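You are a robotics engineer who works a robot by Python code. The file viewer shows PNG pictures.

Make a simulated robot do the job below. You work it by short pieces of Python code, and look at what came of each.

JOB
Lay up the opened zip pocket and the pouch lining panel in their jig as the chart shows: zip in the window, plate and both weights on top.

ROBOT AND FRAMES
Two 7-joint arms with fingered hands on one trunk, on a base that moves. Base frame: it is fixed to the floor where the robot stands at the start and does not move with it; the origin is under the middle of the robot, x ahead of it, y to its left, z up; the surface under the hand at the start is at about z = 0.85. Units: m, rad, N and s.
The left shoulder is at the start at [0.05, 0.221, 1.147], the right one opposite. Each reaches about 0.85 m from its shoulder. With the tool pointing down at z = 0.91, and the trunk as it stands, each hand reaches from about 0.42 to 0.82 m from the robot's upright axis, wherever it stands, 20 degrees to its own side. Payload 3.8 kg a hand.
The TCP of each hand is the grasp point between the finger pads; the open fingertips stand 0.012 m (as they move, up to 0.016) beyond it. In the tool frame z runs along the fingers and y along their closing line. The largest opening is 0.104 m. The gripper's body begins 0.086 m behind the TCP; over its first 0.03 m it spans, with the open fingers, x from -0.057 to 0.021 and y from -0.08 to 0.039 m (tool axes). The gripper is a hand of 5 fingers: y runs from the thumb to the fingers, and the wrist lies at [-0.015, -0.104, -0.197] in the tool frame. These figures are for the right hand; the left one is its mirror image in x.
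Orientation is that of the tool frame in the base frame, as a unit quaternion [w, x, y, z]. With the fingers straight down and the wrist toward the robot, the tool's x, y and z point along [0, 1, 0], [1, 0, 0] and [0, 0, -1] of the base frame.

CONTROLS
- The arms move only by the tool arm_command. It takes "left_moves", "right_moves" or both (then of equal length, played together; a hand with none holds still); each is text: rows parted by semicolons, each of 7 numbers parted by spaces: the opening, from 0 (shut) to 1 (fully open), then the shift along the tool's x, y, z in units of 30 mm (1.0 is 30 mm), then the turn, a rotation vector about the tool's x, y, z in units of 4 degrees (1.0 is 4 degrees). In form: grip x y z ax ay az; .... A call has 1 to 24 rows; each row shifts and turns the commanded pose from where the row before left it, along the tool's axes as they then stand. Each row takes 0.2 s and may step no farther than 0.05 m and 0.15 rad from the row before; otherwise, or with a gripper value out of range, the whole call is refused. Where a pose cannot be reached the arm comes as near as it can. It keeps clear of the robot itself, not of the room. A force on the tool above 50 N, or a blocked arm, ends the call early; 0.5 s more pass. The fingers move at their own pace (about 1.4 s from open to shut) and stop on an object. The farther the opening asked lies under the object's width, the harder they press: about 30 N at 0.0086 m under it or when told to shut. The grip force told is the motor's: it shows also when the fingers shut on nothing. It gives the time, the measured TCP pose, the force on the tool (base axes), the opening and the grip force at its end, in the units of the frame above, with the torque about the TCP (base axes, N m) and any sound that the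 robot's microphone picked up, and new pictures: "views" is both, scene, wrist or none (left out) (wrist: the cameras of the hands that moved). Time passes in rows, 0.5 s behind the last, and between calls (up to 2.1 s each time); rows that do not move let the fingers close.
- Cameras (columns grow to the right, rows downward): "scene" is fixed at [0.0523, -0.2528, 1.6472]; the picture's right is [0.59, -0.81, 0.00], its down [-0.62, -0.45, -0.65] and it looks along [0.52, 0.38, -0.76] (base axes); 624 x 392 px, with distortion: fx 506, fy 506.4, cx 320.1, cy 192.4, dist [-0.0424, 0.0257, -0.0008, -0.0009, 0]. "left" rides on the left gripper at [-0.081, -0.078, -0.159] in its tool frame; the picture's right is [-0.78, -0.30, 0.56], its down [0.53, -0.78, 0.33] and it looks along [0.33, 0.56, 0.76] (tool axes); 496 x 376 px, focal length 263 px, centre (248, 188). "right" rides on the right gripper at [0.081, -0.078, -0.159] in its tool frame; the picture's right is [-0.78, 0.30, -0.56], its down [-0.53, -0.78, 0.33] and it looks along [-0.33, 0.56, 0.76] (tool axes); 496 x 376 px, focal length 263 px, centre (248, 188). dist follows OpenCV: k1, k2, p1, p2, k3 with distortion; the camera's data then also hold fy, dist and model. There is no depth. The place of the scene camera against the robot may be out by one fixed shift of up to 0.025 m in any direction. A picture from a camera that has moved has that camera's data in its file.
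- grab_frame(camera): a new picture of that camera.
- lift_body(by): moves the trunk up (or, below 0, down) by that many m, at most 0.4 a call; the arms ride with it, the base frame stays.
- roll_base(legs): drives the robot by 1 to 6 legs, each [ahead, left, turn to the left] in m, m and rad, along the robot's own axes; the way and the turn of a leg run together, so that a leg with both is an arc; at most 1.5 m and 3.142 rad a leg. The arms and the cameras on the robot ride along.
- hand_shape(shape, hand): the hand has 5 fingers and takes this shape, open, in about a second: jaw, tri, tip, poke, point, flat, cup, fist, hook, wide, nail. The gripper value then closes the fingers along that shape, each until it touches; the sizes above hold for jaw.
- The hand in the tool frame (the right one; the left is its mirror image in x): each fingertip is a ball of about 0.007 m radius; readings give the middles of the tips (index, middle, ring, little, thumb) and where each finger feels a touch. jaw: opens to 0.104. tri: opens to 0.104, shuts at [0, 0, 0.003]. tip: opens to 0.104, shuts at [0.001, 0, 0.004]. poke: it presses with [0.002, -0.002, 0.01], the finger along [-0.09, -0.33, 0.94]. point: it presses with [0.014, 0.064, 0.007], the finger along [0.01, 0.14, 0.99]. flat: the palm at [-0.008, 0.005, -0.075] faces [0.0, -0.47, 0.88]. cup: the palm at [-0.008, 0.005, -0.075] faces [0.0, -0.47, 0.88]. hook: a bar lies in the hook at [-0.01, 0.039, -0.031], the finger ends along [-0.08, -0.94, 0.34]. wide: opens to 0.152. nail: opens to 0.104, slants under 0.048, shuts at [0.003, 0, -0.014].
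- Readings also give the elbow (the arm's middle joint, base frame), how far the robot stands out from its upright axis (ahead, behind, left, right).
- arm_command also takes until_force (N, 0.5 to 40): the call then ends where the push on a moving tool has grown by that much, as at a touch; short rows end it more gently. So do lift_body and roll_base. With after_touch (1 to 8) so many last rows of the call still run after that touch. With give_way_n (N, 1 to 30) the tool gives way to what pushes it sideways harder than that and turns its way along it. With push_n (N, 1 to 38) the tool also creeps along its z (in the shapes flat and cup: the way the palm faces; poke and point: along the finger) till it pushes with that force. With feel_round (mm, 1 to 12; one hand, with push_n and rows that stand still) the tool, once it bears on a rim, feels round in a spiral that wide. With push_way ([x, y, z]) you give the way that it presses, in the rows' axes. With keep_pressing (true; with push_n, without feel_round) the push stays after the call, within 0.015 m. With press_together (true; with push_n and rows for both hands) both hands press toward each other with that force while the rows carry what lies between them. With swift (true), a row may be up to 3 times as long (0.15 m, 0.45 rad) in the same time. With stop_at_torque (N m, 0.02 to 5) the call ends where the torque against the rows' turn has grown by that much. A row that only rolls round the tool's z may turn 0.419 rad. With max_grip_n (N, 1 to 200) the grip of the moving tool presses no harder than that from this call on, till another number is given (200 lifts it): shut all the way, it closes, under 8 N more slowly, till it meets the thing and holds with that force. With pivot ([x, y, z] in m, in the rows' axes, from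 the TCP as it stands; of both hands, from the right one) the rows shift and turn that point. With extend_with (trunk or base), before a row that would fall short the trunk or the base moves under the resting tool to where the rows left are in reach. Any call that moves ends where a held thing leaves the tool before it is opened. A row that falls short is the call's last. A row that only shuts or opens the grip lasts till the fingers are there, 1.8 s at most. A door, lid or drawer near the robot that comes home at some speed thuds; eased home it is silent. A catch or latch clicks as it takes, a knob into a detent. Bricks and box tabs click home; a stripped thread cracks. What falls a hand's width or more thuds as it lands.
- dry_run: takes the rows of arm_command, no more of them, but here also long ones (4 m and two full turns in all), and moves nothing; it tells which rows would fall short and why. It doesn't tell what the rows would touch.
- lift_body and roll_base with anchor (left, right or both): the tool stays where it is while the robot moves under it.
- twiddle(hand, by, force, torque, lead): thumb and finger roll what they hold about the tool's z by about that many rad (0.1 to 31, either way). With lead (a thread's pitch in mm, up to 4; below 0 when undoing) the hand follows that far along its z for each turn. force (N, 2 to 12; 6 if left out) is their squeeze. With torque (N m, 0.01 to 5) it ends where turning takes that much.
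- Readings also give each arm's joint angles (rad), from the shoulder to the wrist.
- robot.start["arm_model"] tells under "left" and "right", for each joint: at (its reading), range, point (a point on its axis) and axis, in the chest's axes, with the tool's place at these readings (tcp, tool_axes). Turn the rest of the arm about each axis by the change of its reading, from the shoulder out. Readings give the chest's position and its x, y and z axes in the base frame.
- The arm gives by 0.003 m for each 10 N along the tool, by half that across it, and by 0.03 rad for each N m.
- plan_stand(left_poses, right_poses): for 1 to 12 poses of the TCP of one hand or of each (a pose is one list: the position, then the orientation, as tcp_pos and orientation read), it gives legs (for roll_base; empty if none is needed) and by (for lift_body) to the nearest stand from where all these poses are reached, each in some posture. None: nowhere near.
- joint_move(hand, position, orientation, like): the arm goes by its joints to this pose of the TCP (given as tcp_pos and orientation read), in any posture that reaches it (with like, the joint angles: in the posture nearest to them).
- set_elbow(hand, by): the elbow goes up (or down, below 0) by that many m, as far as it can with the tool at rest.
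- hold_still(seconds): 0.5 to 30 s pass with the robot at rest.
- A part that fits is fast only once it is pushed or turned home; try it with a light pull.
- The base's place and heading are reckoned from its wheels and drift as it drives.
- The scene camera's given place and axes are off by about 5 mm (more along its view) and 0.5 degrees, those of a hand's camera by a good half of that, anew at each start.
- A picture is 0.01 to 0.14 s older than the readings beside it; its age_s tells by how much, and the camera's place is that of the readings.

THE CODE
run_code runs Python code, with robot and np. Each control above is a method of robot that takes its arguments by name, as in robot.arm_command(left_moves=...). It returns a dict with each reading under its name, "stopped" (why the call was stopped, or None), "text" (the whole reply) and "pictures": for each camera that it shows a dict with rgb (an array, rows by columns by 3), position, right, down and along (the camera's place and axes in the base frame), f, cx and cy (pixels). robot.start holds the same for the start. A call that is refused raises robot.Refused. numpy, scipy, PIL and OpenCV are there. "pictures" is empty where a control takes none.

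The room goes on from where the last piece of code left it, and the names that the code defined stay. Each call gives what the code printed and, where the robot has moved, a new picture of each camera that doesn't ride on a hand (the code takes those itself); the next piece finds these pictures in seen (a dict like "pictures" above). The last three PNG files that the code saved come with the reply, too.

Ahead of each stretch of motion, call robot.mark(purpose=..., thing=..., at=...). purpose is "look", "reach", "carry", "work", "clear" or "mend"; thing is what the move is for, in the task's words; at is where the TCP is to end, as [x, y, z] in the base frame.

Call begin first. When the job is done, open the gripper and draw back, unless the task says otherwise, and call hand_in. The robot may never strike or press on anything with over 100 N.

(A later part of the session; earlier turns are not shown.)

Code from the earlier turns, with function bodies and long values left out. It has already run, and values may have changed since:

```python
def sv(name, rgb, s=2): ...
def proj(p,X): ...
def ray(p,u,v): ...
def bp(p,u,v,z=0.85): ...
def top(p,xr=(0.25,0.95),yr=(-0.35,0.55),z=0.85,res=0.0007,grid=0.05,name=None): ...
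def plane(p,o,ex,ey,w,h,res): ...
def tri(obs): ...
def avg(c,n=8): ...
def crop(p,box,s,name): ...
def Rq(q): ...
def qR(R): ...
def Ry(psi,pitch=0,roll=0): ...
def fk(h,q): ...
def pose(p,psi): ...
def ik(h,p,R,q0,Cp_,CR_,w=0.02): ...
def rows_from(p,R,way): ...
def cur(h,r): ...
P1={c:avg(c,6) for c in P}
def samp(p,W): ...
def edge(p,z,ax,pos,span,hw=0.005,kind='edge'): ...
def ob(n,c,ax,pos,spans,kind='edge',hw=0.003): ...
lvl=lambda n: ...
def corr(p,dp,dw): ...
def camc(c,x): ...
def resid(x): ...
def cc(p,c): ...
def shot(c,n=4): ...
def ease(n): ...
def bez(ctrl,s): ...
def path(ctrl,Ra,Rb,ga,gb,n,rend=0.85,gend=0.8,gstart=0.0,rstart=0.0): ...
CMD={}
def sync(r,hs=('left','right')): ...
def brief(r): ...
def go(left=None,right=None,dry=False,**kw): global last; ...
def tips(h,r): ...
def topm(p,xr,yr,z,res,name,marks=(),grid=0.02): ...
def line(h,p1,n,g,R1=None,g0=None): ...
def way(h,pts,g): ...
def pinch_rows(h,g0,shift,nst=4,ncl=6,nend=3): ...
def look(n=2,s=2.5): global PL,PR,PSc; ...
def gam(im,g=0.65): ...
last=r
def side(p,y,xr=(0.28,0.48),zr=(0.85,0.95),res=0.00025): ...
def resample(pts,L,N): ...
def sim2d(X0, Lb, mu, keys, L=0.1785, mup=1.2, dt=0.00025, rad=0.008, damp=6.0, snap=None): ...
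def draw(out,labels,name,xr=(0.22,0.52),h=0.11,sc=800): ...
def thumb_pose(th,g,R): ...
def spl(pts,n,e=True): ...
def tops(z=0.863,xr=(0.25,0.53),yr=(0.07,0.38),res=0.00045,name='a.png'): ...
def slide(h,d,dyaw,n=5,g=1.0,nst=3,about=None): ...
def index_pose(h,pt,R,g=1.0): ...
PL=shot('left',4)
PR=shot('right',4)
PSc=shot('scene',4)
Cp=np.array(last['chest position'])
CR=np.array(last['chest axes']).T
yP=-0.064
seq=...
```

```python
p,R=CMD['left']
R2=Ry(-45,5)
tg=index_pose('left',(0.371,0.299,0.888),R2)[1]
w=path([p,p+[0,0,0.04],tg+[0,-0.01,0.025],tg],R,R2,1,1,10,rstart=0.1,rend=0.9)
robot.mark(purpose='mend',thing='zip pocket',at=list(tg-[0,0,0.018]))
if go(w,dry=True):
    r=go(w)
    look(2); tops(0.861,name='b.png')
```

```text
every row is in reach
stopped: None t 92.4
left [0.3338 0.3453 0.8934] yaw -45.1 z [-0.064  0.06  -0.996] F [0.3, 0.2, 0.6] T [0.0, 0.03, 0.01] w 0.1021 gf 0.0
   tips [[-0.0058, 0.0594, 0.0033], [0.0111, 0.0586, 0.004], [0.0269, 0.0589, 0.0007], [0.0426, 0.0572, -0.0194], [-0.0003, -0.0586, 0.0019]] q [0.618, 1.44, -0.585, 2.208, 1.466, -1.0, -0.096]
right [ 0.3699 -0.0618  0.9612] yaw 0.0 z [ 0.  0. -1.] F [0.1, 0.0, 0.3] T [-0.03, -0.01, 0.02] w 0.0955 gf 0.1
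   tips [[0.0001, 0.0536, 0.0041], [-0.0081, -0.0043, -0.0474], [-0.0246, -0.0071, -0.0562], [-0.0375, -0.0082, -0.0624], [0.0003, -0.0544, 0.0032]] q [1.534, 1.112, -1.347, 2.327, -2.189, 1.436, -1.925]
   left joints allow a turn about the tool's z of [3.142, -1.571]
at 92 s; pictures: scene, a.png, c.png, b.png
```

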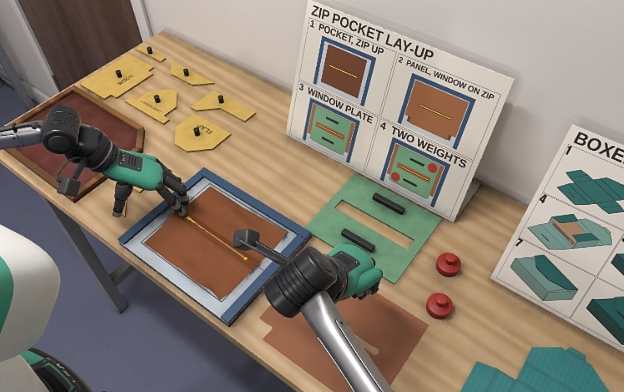

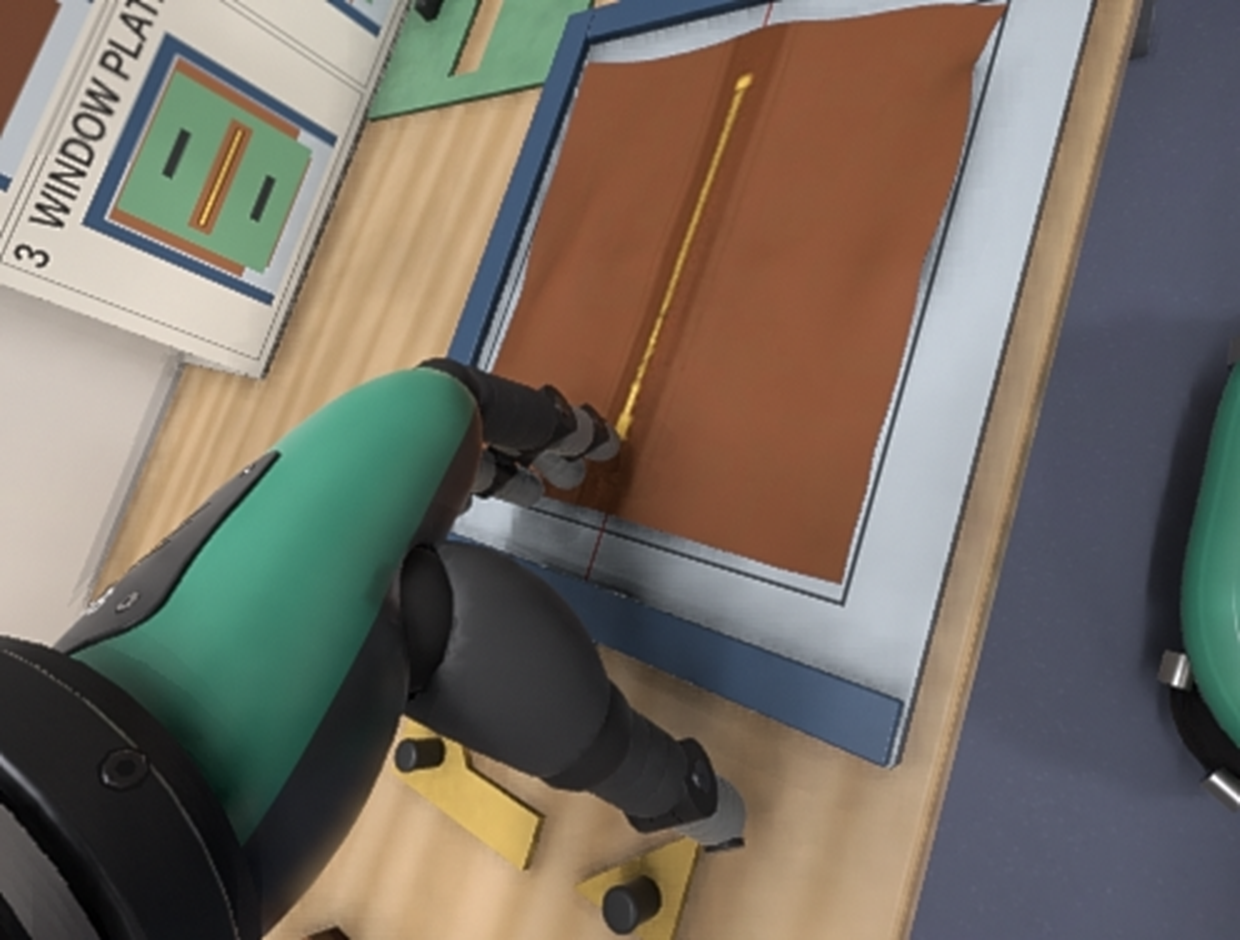

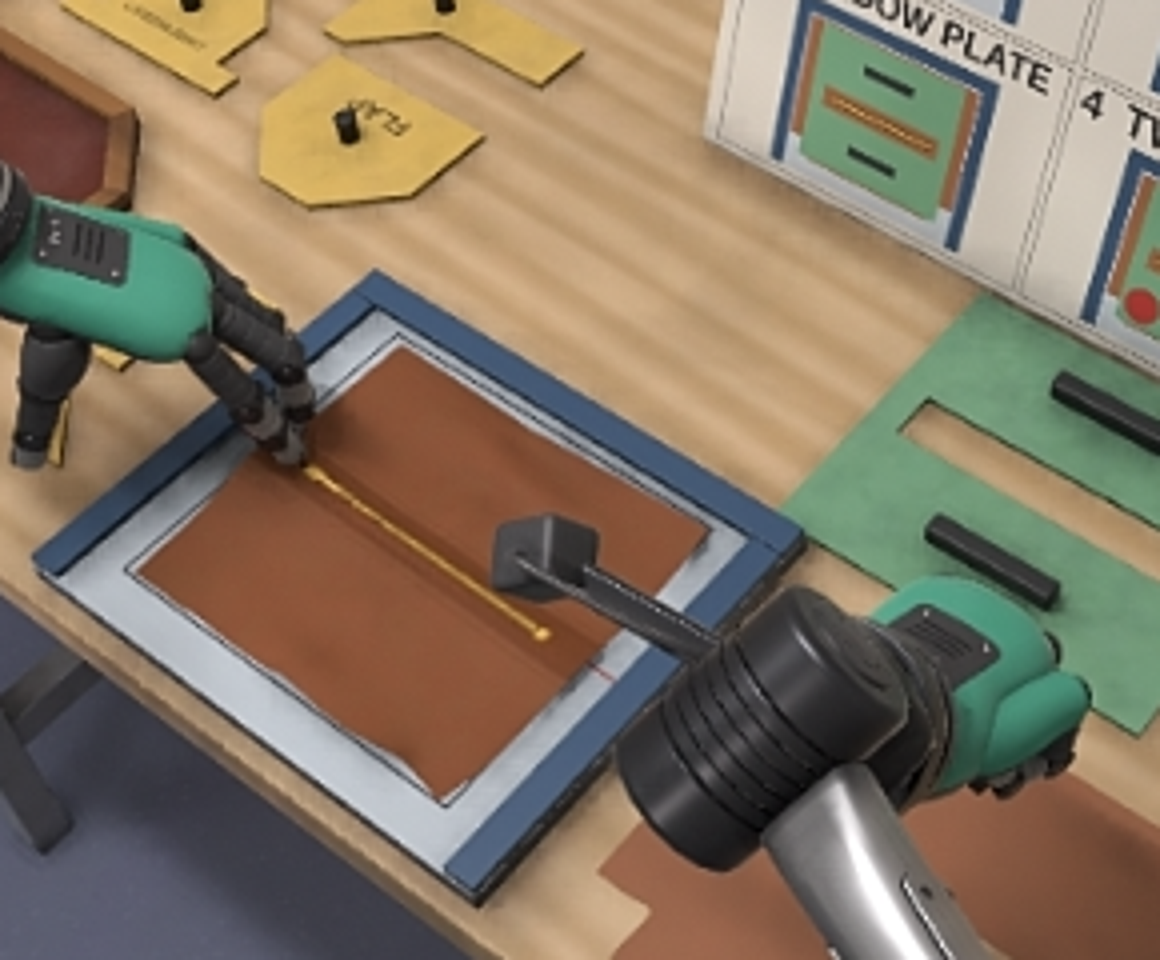

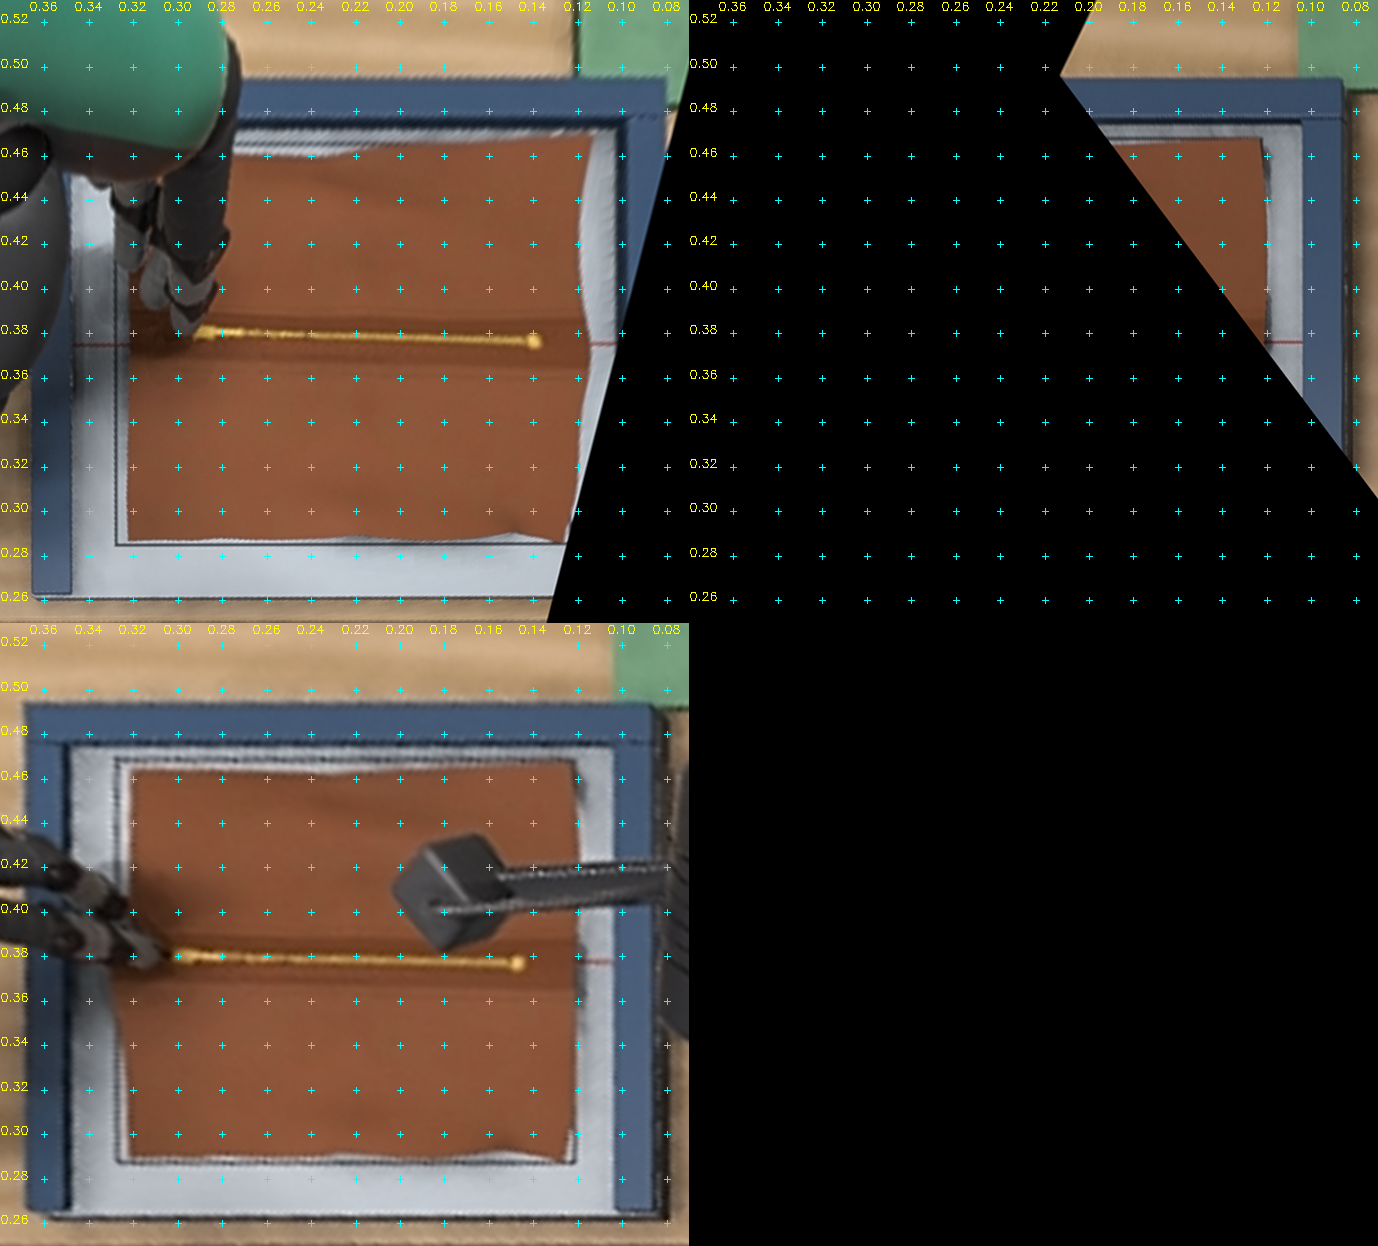

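```python
tg=CMD['left'][0]
robot.mark(purpose='work',thing='zip pocket',at=list(tg+[0.001,0.005,-0.018]))
r=go(way('left',[tg-[0,0,d] for d in (0.007,0.012,0.016,0.019,0.022,0.025)],1.0),until_force=2.0)
r=go(slide('left',(0.0012,0.0048),0,n=4,nst=2),push_n=2.5)
look(2); tops(0.861,name='b.png')
```

```text
stopped: stopped in row 5 (left hand): the force on the tool changed by as much as was asked; the commanded pose now lies on the row's line, as far along as the tool got t 94.0
left [0.3355 0.3448 0.8796] yaw -45.1 z [-0.059  0.06  -0.996] F [0.6, 0.8, 0.4] T [0.0, -0.05, -0.02] w 0.1017 gf 0.2
   tips [[-0.0058, 0.0594, 0.0033], [0.0111, 0.0586, 0.004], [0.0269, 0.0589, 0.0007], [0.0426, 0.0572, -0.0194], [-0.0003, -0.0586, 0.0019]] q [0.593, 1.424, -0.606, 2.199, 1.429, -0.97, -0.099]
right [ 0.3698 -0.0618  0.9612] yaw 0.0 z [ 0.  0. -1.] F [0.6, 0.8, 0.1] T [-0.02, -0.01, 0.01] w 0.0955 gf 0.0
   tips [[0.0001, 0.0536, 0.0041], [-0.0081, -0.0043, -0.0474], [-0.0246, -0.0071, -0.0562], [-0.0375, -0.0082, -0.0624], [0.0003, -0.0544, 0.0032]] q [1.534, 1.112, -1.347, 2.327, -2.189, 1.436, -1.925]
   left joints allow a turn about the tool's z of [3.142, -1.571]
   stopped in row 5 (left hand) the force on the tool changed by as much as was asked; the commanded pose now lies on the row's line, as far along as the tool got
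stopped: None t 95.9
left [0.3342 0.3473 0.8791] yaw -45.3 z [-0.055  0.06  -0.997] F [-1.0, 0.1, 2.2] T [-0.12, -0.15, -0.07] w 0.102 gf 0.0
   tips [[-0.0058, 0.0594, 0.0033], [0.0115, 0.0607, 0.0036], [0.0269, 0.0589, 0.0007], [0.0426, 0.0572, -0.0194], [-0.0003, -0.0586, 0.0019]] q [0.586, 1.44, -0.602, 2.19, 1.449, -0.953, -0.122]
right [ 0.3695 -0.0621  0.9613] yaw 0.0 z [ 0.001 -0.001 -1.   ] F [0.4, -0.4, 0.1] T [0.01, 0.01, -0.01] w 0.0955 gf 0.0
   tips [[0.0001, 0.0536, 0.0041], [-0.0081, -0.0043, -0.0474], [-0.0246, -0.0071, -0.0562], [-0.0375, -0.0082, -0.0624], [0.0003, -0.0544, 0.0032]] q [1.534, 1.112, -1.347, 2.327, -2.189, 1.436, -1.925]
   left joints allow a turn about the tool's z of [3.142, -1.571]
at 96 s; pictures: scene, a.png, c.png, b.png
```

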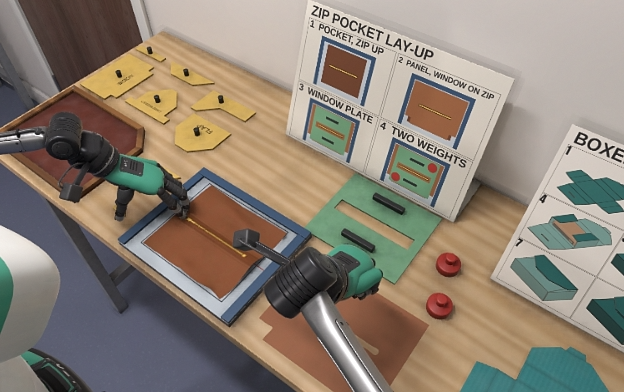

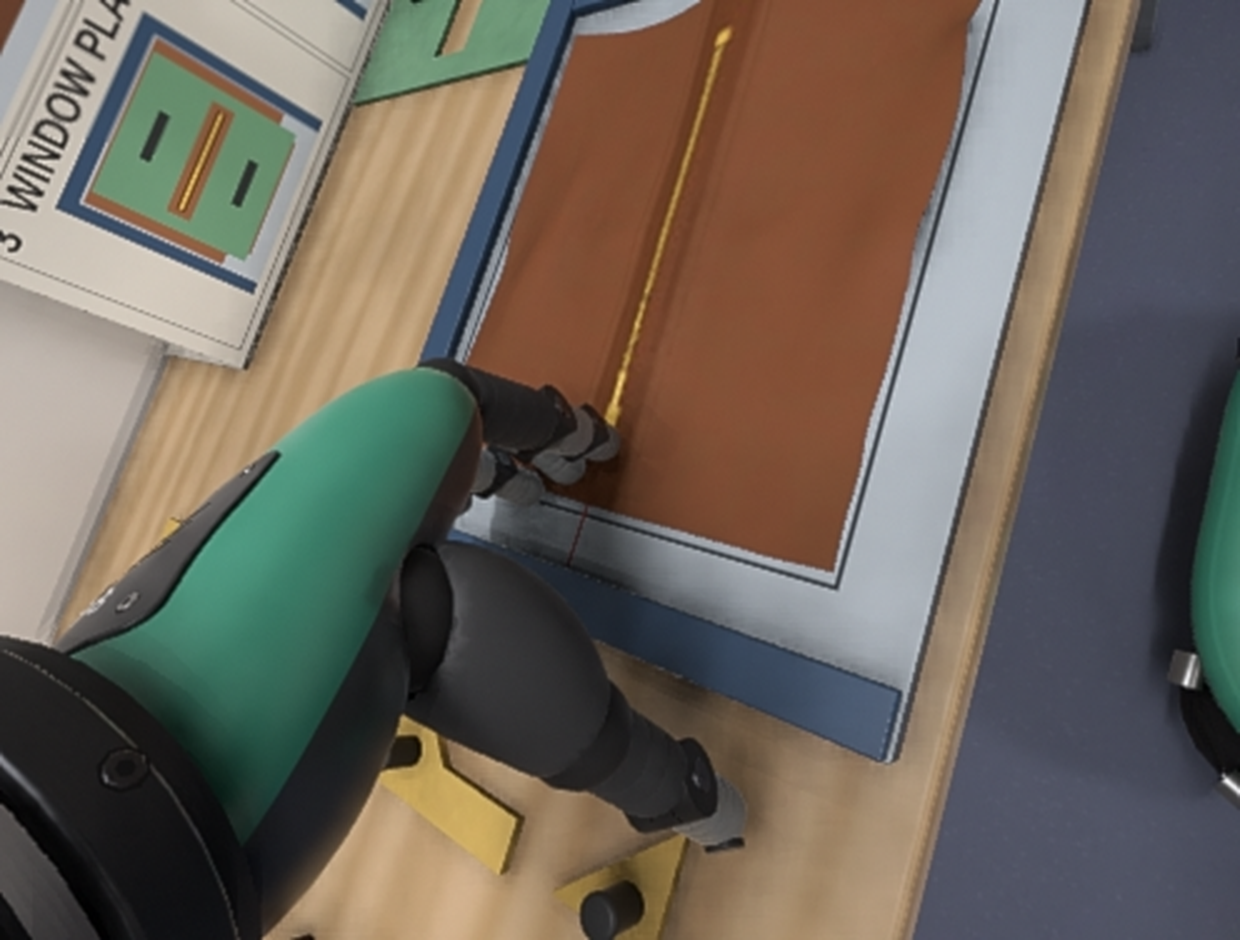

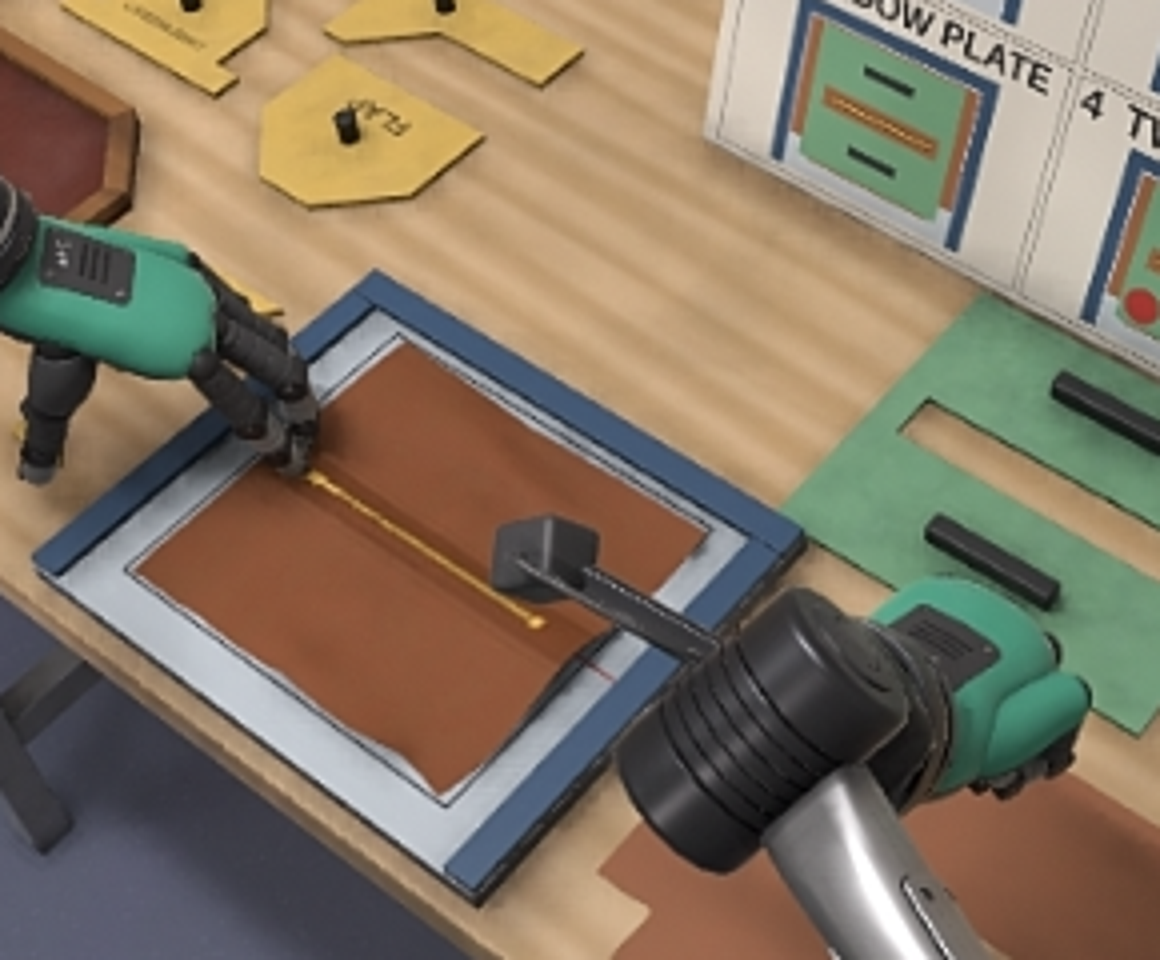

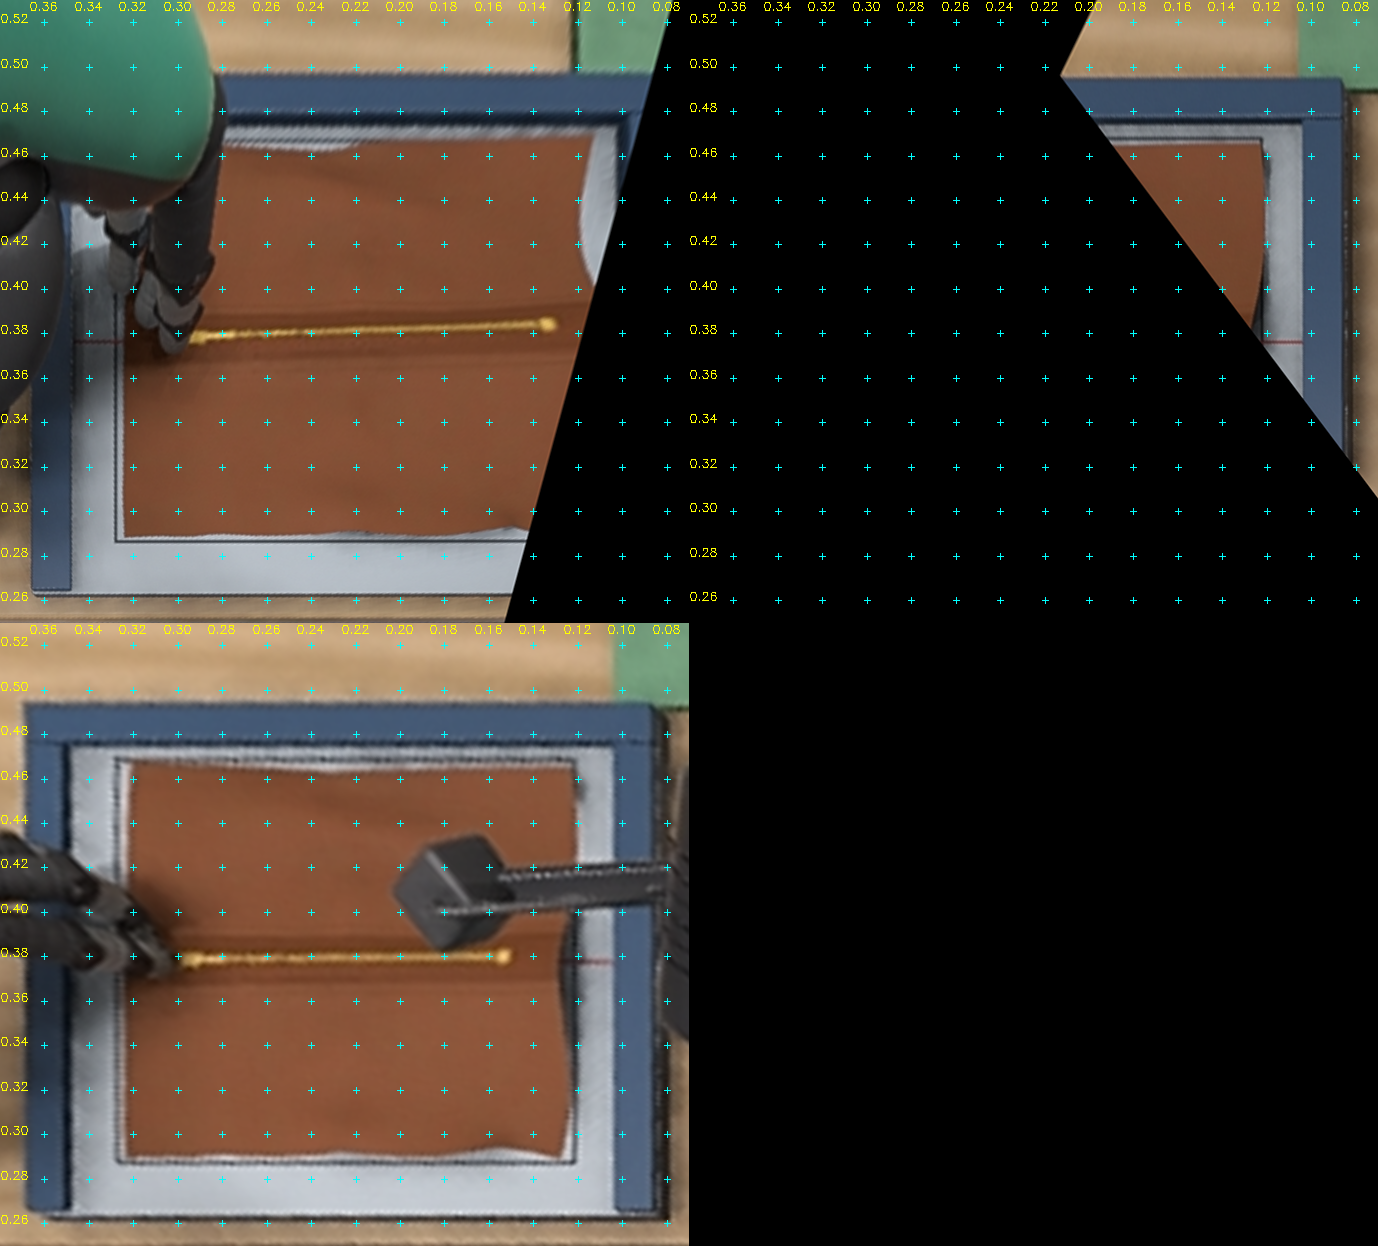

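```python
r=go(slide('left',(0.0,0.003),0,n=2,nst=0),push_n=2.5)
p,R=CMD['left']
R2=Ry(-88,-0.5)
tg=np.array([0.3745,0.224,0.889])
w=path([p,p+[0,0,0.035],tg+[0,0.01,0.02],tg],R,R2,1,1,11,rstart=0.1,rend=0.92)
robot.mark(purpose='mend',thing='zip pocket',at=[0.3745,0.224,0.872])
if go(w,dry=True):
    r=go(w)
    look(2); tops(0.861,name='b.png')
```

```text
stopped: None t 96.9
left [0.3359 0.3528 0.8784] yaw -45.3 z [-0.059  0.06  -0.996] F [0.7, -0.3, 1.8] T [-0.1, -0.12, -0.04] w 0.1018 gf 0.0
   tips [[-0.0058, 0.0594, 0.0033], [0.0118, 0.0593, 0.004], [0.0269, 0.0589, 0.0007], [0.0426, 0.0572, -0.0194], [-0.0003, -0.0586, 0.0019]] q [0.585, 1.447, -0.602, 2.185, 1.457, -0.951, -0.131]
right [ 0.3698 -0.0619  0.9612] yaw 0.0 z [ 0.001 -0.001 -1.   ] F [-0.8, -0.5, -0.2] T [0.01, 0.01, 0.02] w 0.0955 gf 0.0
   tips [[0.0001, 0.0536, 0.0041], [-0.0081, -0.0043, -0.0474], [-0.0246, -0.0071, -0.0562], [-0.0375, -0.0082, -0.0624], [0.0003, -0.0544, 0.0032]] q [1.534, 1.112, -1.347, 2.327, -2.189, 1.436, -1.925]
   left joints allow a turn about the tool's z of [3.142, -1.571]
every row is in reach
stopped: None t 99.5
left [0.3745 0.2252 0.8877] yaw -88.1 z [-0.004 -0.01  -1.   ] F [-0.1, 0.8, -0.5] T [0.03, -0.01, 0.01] w 0.1019 gf 0.1
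   tips [[-0.0058, 0.0594, 0.0033], [0.0114, 0.06, 0.0037], [0.0269, 0.0589, 0.0007], [0.0426, 0.0572, -0.0194], [-0.0003, -0.0586, 0.0019]] q [0.902, 0.822, -0.74, 1.834, 1.573, -1.391, -0.792]
right [ 0.3699 -0.0618  0.9612] yaw 0.0 z [ 0.  0. -1.] F [0.1, 0.0, 0.3] T [0.01, 0.02, 0.01] w 0.0955 gf 0.1
   tips [[0.0001, 0.0536, 0.0041], [-0.0081, -0.0043, -0.0474], [-0.0246, -0.0071, -0.0562], [-0.0375, -0.0082, -0.0624], [0.0003, -0.0544, 0.0032]] q [1.534, 1.112, -1.347, 2.327, -2.189, 1.436, -1.925]
   left joints allow a turn about the tool's z of [2.443, -2.094]
at 100 s; pictures: scene, a.png, c.png, b.png
```

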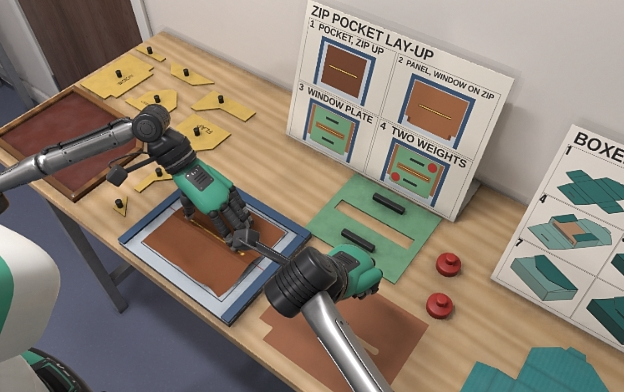

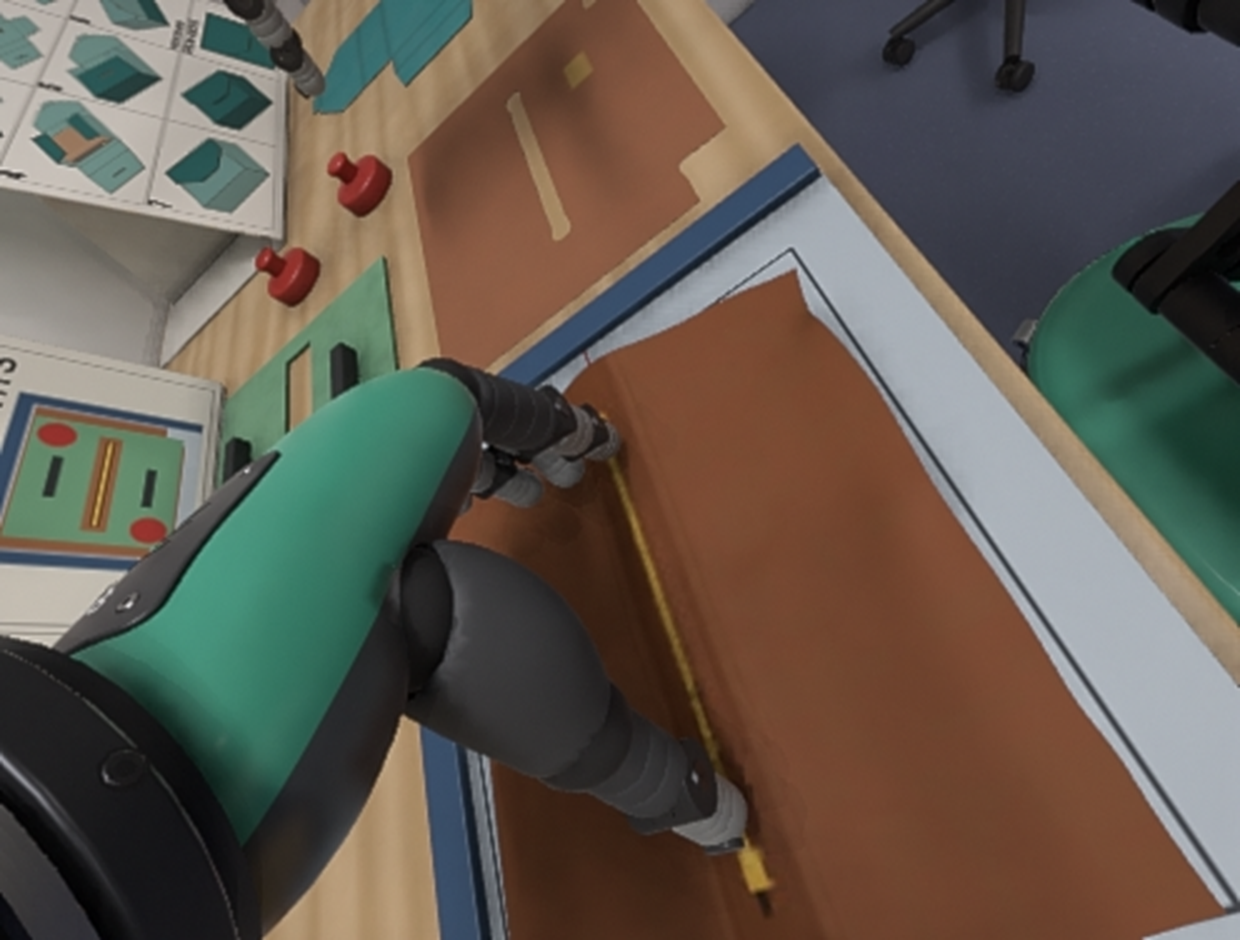

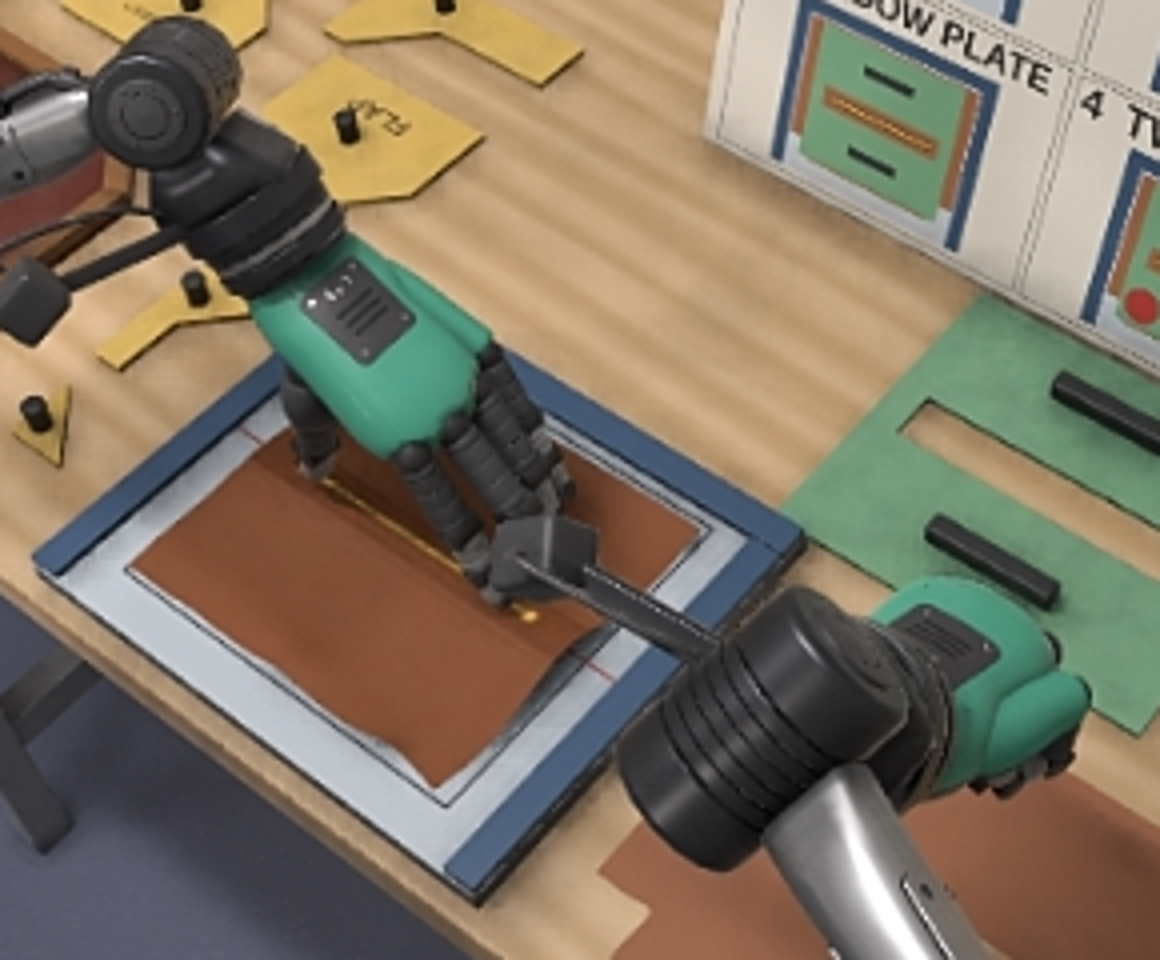

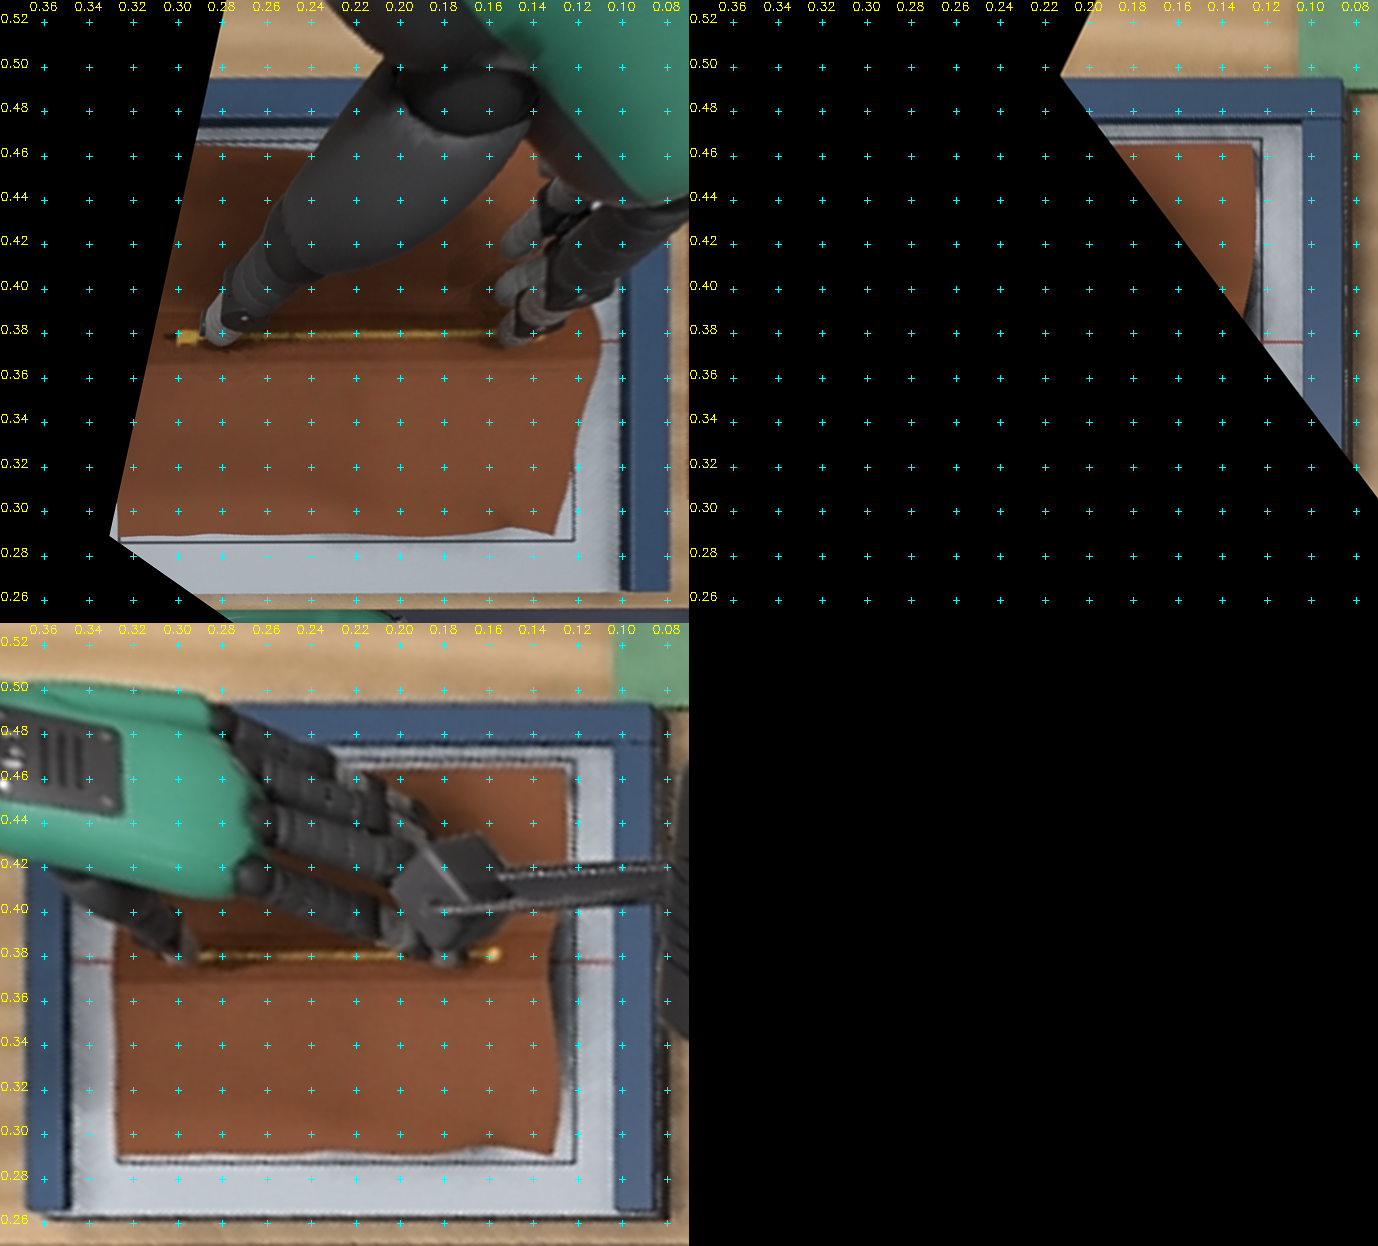

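```python
tg=CMD['left'][0]
robot.mark(purpose='work',thing='zip pocket',at=[0.3745,0.223,0.872])
r=go(way('left',[tg-[0,0,d] for d in (0.005,0.009,0.013,0.016,0.019,0.022)],1.0),until_force=2.5)
r=go(slide('left',(0.0,-0.0015),0,n=2,nst=3),push_n=4)
look(2); tops(0.861,name='b.png')
```

```text
stopped: stopped in row 6 (left hand): the force on the tool changed by as much as was asked; the commanded pose now lies on the row's line, as far along as the tool got t 101.1
left [0.3741 0.2238 0.8735] yaw -88.1 z [-0.004 -0.012 -1.   ] F [-0.6, -0.5, 0.7] T [0.0, -0.01, -0.03] w 0.1018 gf 0.1
   tips [[-0.0058, 0.0594, 0.0033], [0.0114, 0.06, 0.0037], [0.0269, 0.0589, 0.0007], [0.0426, 0.0572, -0.0194], [-0.0003, -0.0586, 0.0019]] q [0.873, 0.824, -0.747, 1.829, 1.557, -1.365, -0.812]
right [ 0.3699 -0.0619  0.9611] yaw 0.0 z [ 0.  0. -1.] F [-0.3, 0.2, 0.0] T [-0.03, -0.01, 0.04] w 0.0955 gf 0.1
   tips [[0.0001, 0.0536, 0.0041], [-0.0081, -0.0043, -0.0474], [-0.0246, -0.0071, -0.0562], [-0.0375, -0.0082, -0.0624], [0.0003, -0.0544, 0.0032]] q [1.534, 1.112, -1.347, 2.327, -2.189, 1.436, -1.925]
   left joints allow a turn about the tool's z of [2.443, -2.094]
   stopped in row 6 (left hand) the force on the tool changed by as much as was asked; the commanded pose now lies on the row's line, as far along as the tool got
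stopped: None t 102.8
left [0.3746 0.2231 0.8729] yaw -88.1 z [-0.002 -0.016 -1.   ] F [-0.5, 1.5, 5.2] T [-0.19, -0.09, 0.01] w 0.1022 gf 0.1
   tips [[-0.0058, 0.0594, 0.0033], [0.0109, 0.0574, 0.0038], [0.0269, 0.0589, 0.0007], [0.0426, 0.0572, -0.0194], [-0.0005, -0.0603, 0.0018]] q [0.869, 0.822, -0.745, 1.827, 1.559, -1.358, -0.817]
right [ 0.3694 -0.0618  0.9614] yaw 0.0 z [ 0.001 -0.001 -1.   ] F [0.5, 0.6, -0.4] T [0.02, 0.05, 0.01] w 0.0955 gf 0.0
   tips [[0.0001, 0.0536, 0.0041], [-0.0081, -0.0043, -0.0474], [-0.0246, -0.0071, -0.0562], [-0.0375, -0.0082, -0.0624], [0.0003, -0.0544, 0.0032]] q [1.534, 1.112, -1.347, 2.327, -2.189, 1.436, -1.925]
   left joints allow a turn about the tool's z of [2.443, -2.094]
at 103 s; pictures: scene, a.png, c.png, b.png
```

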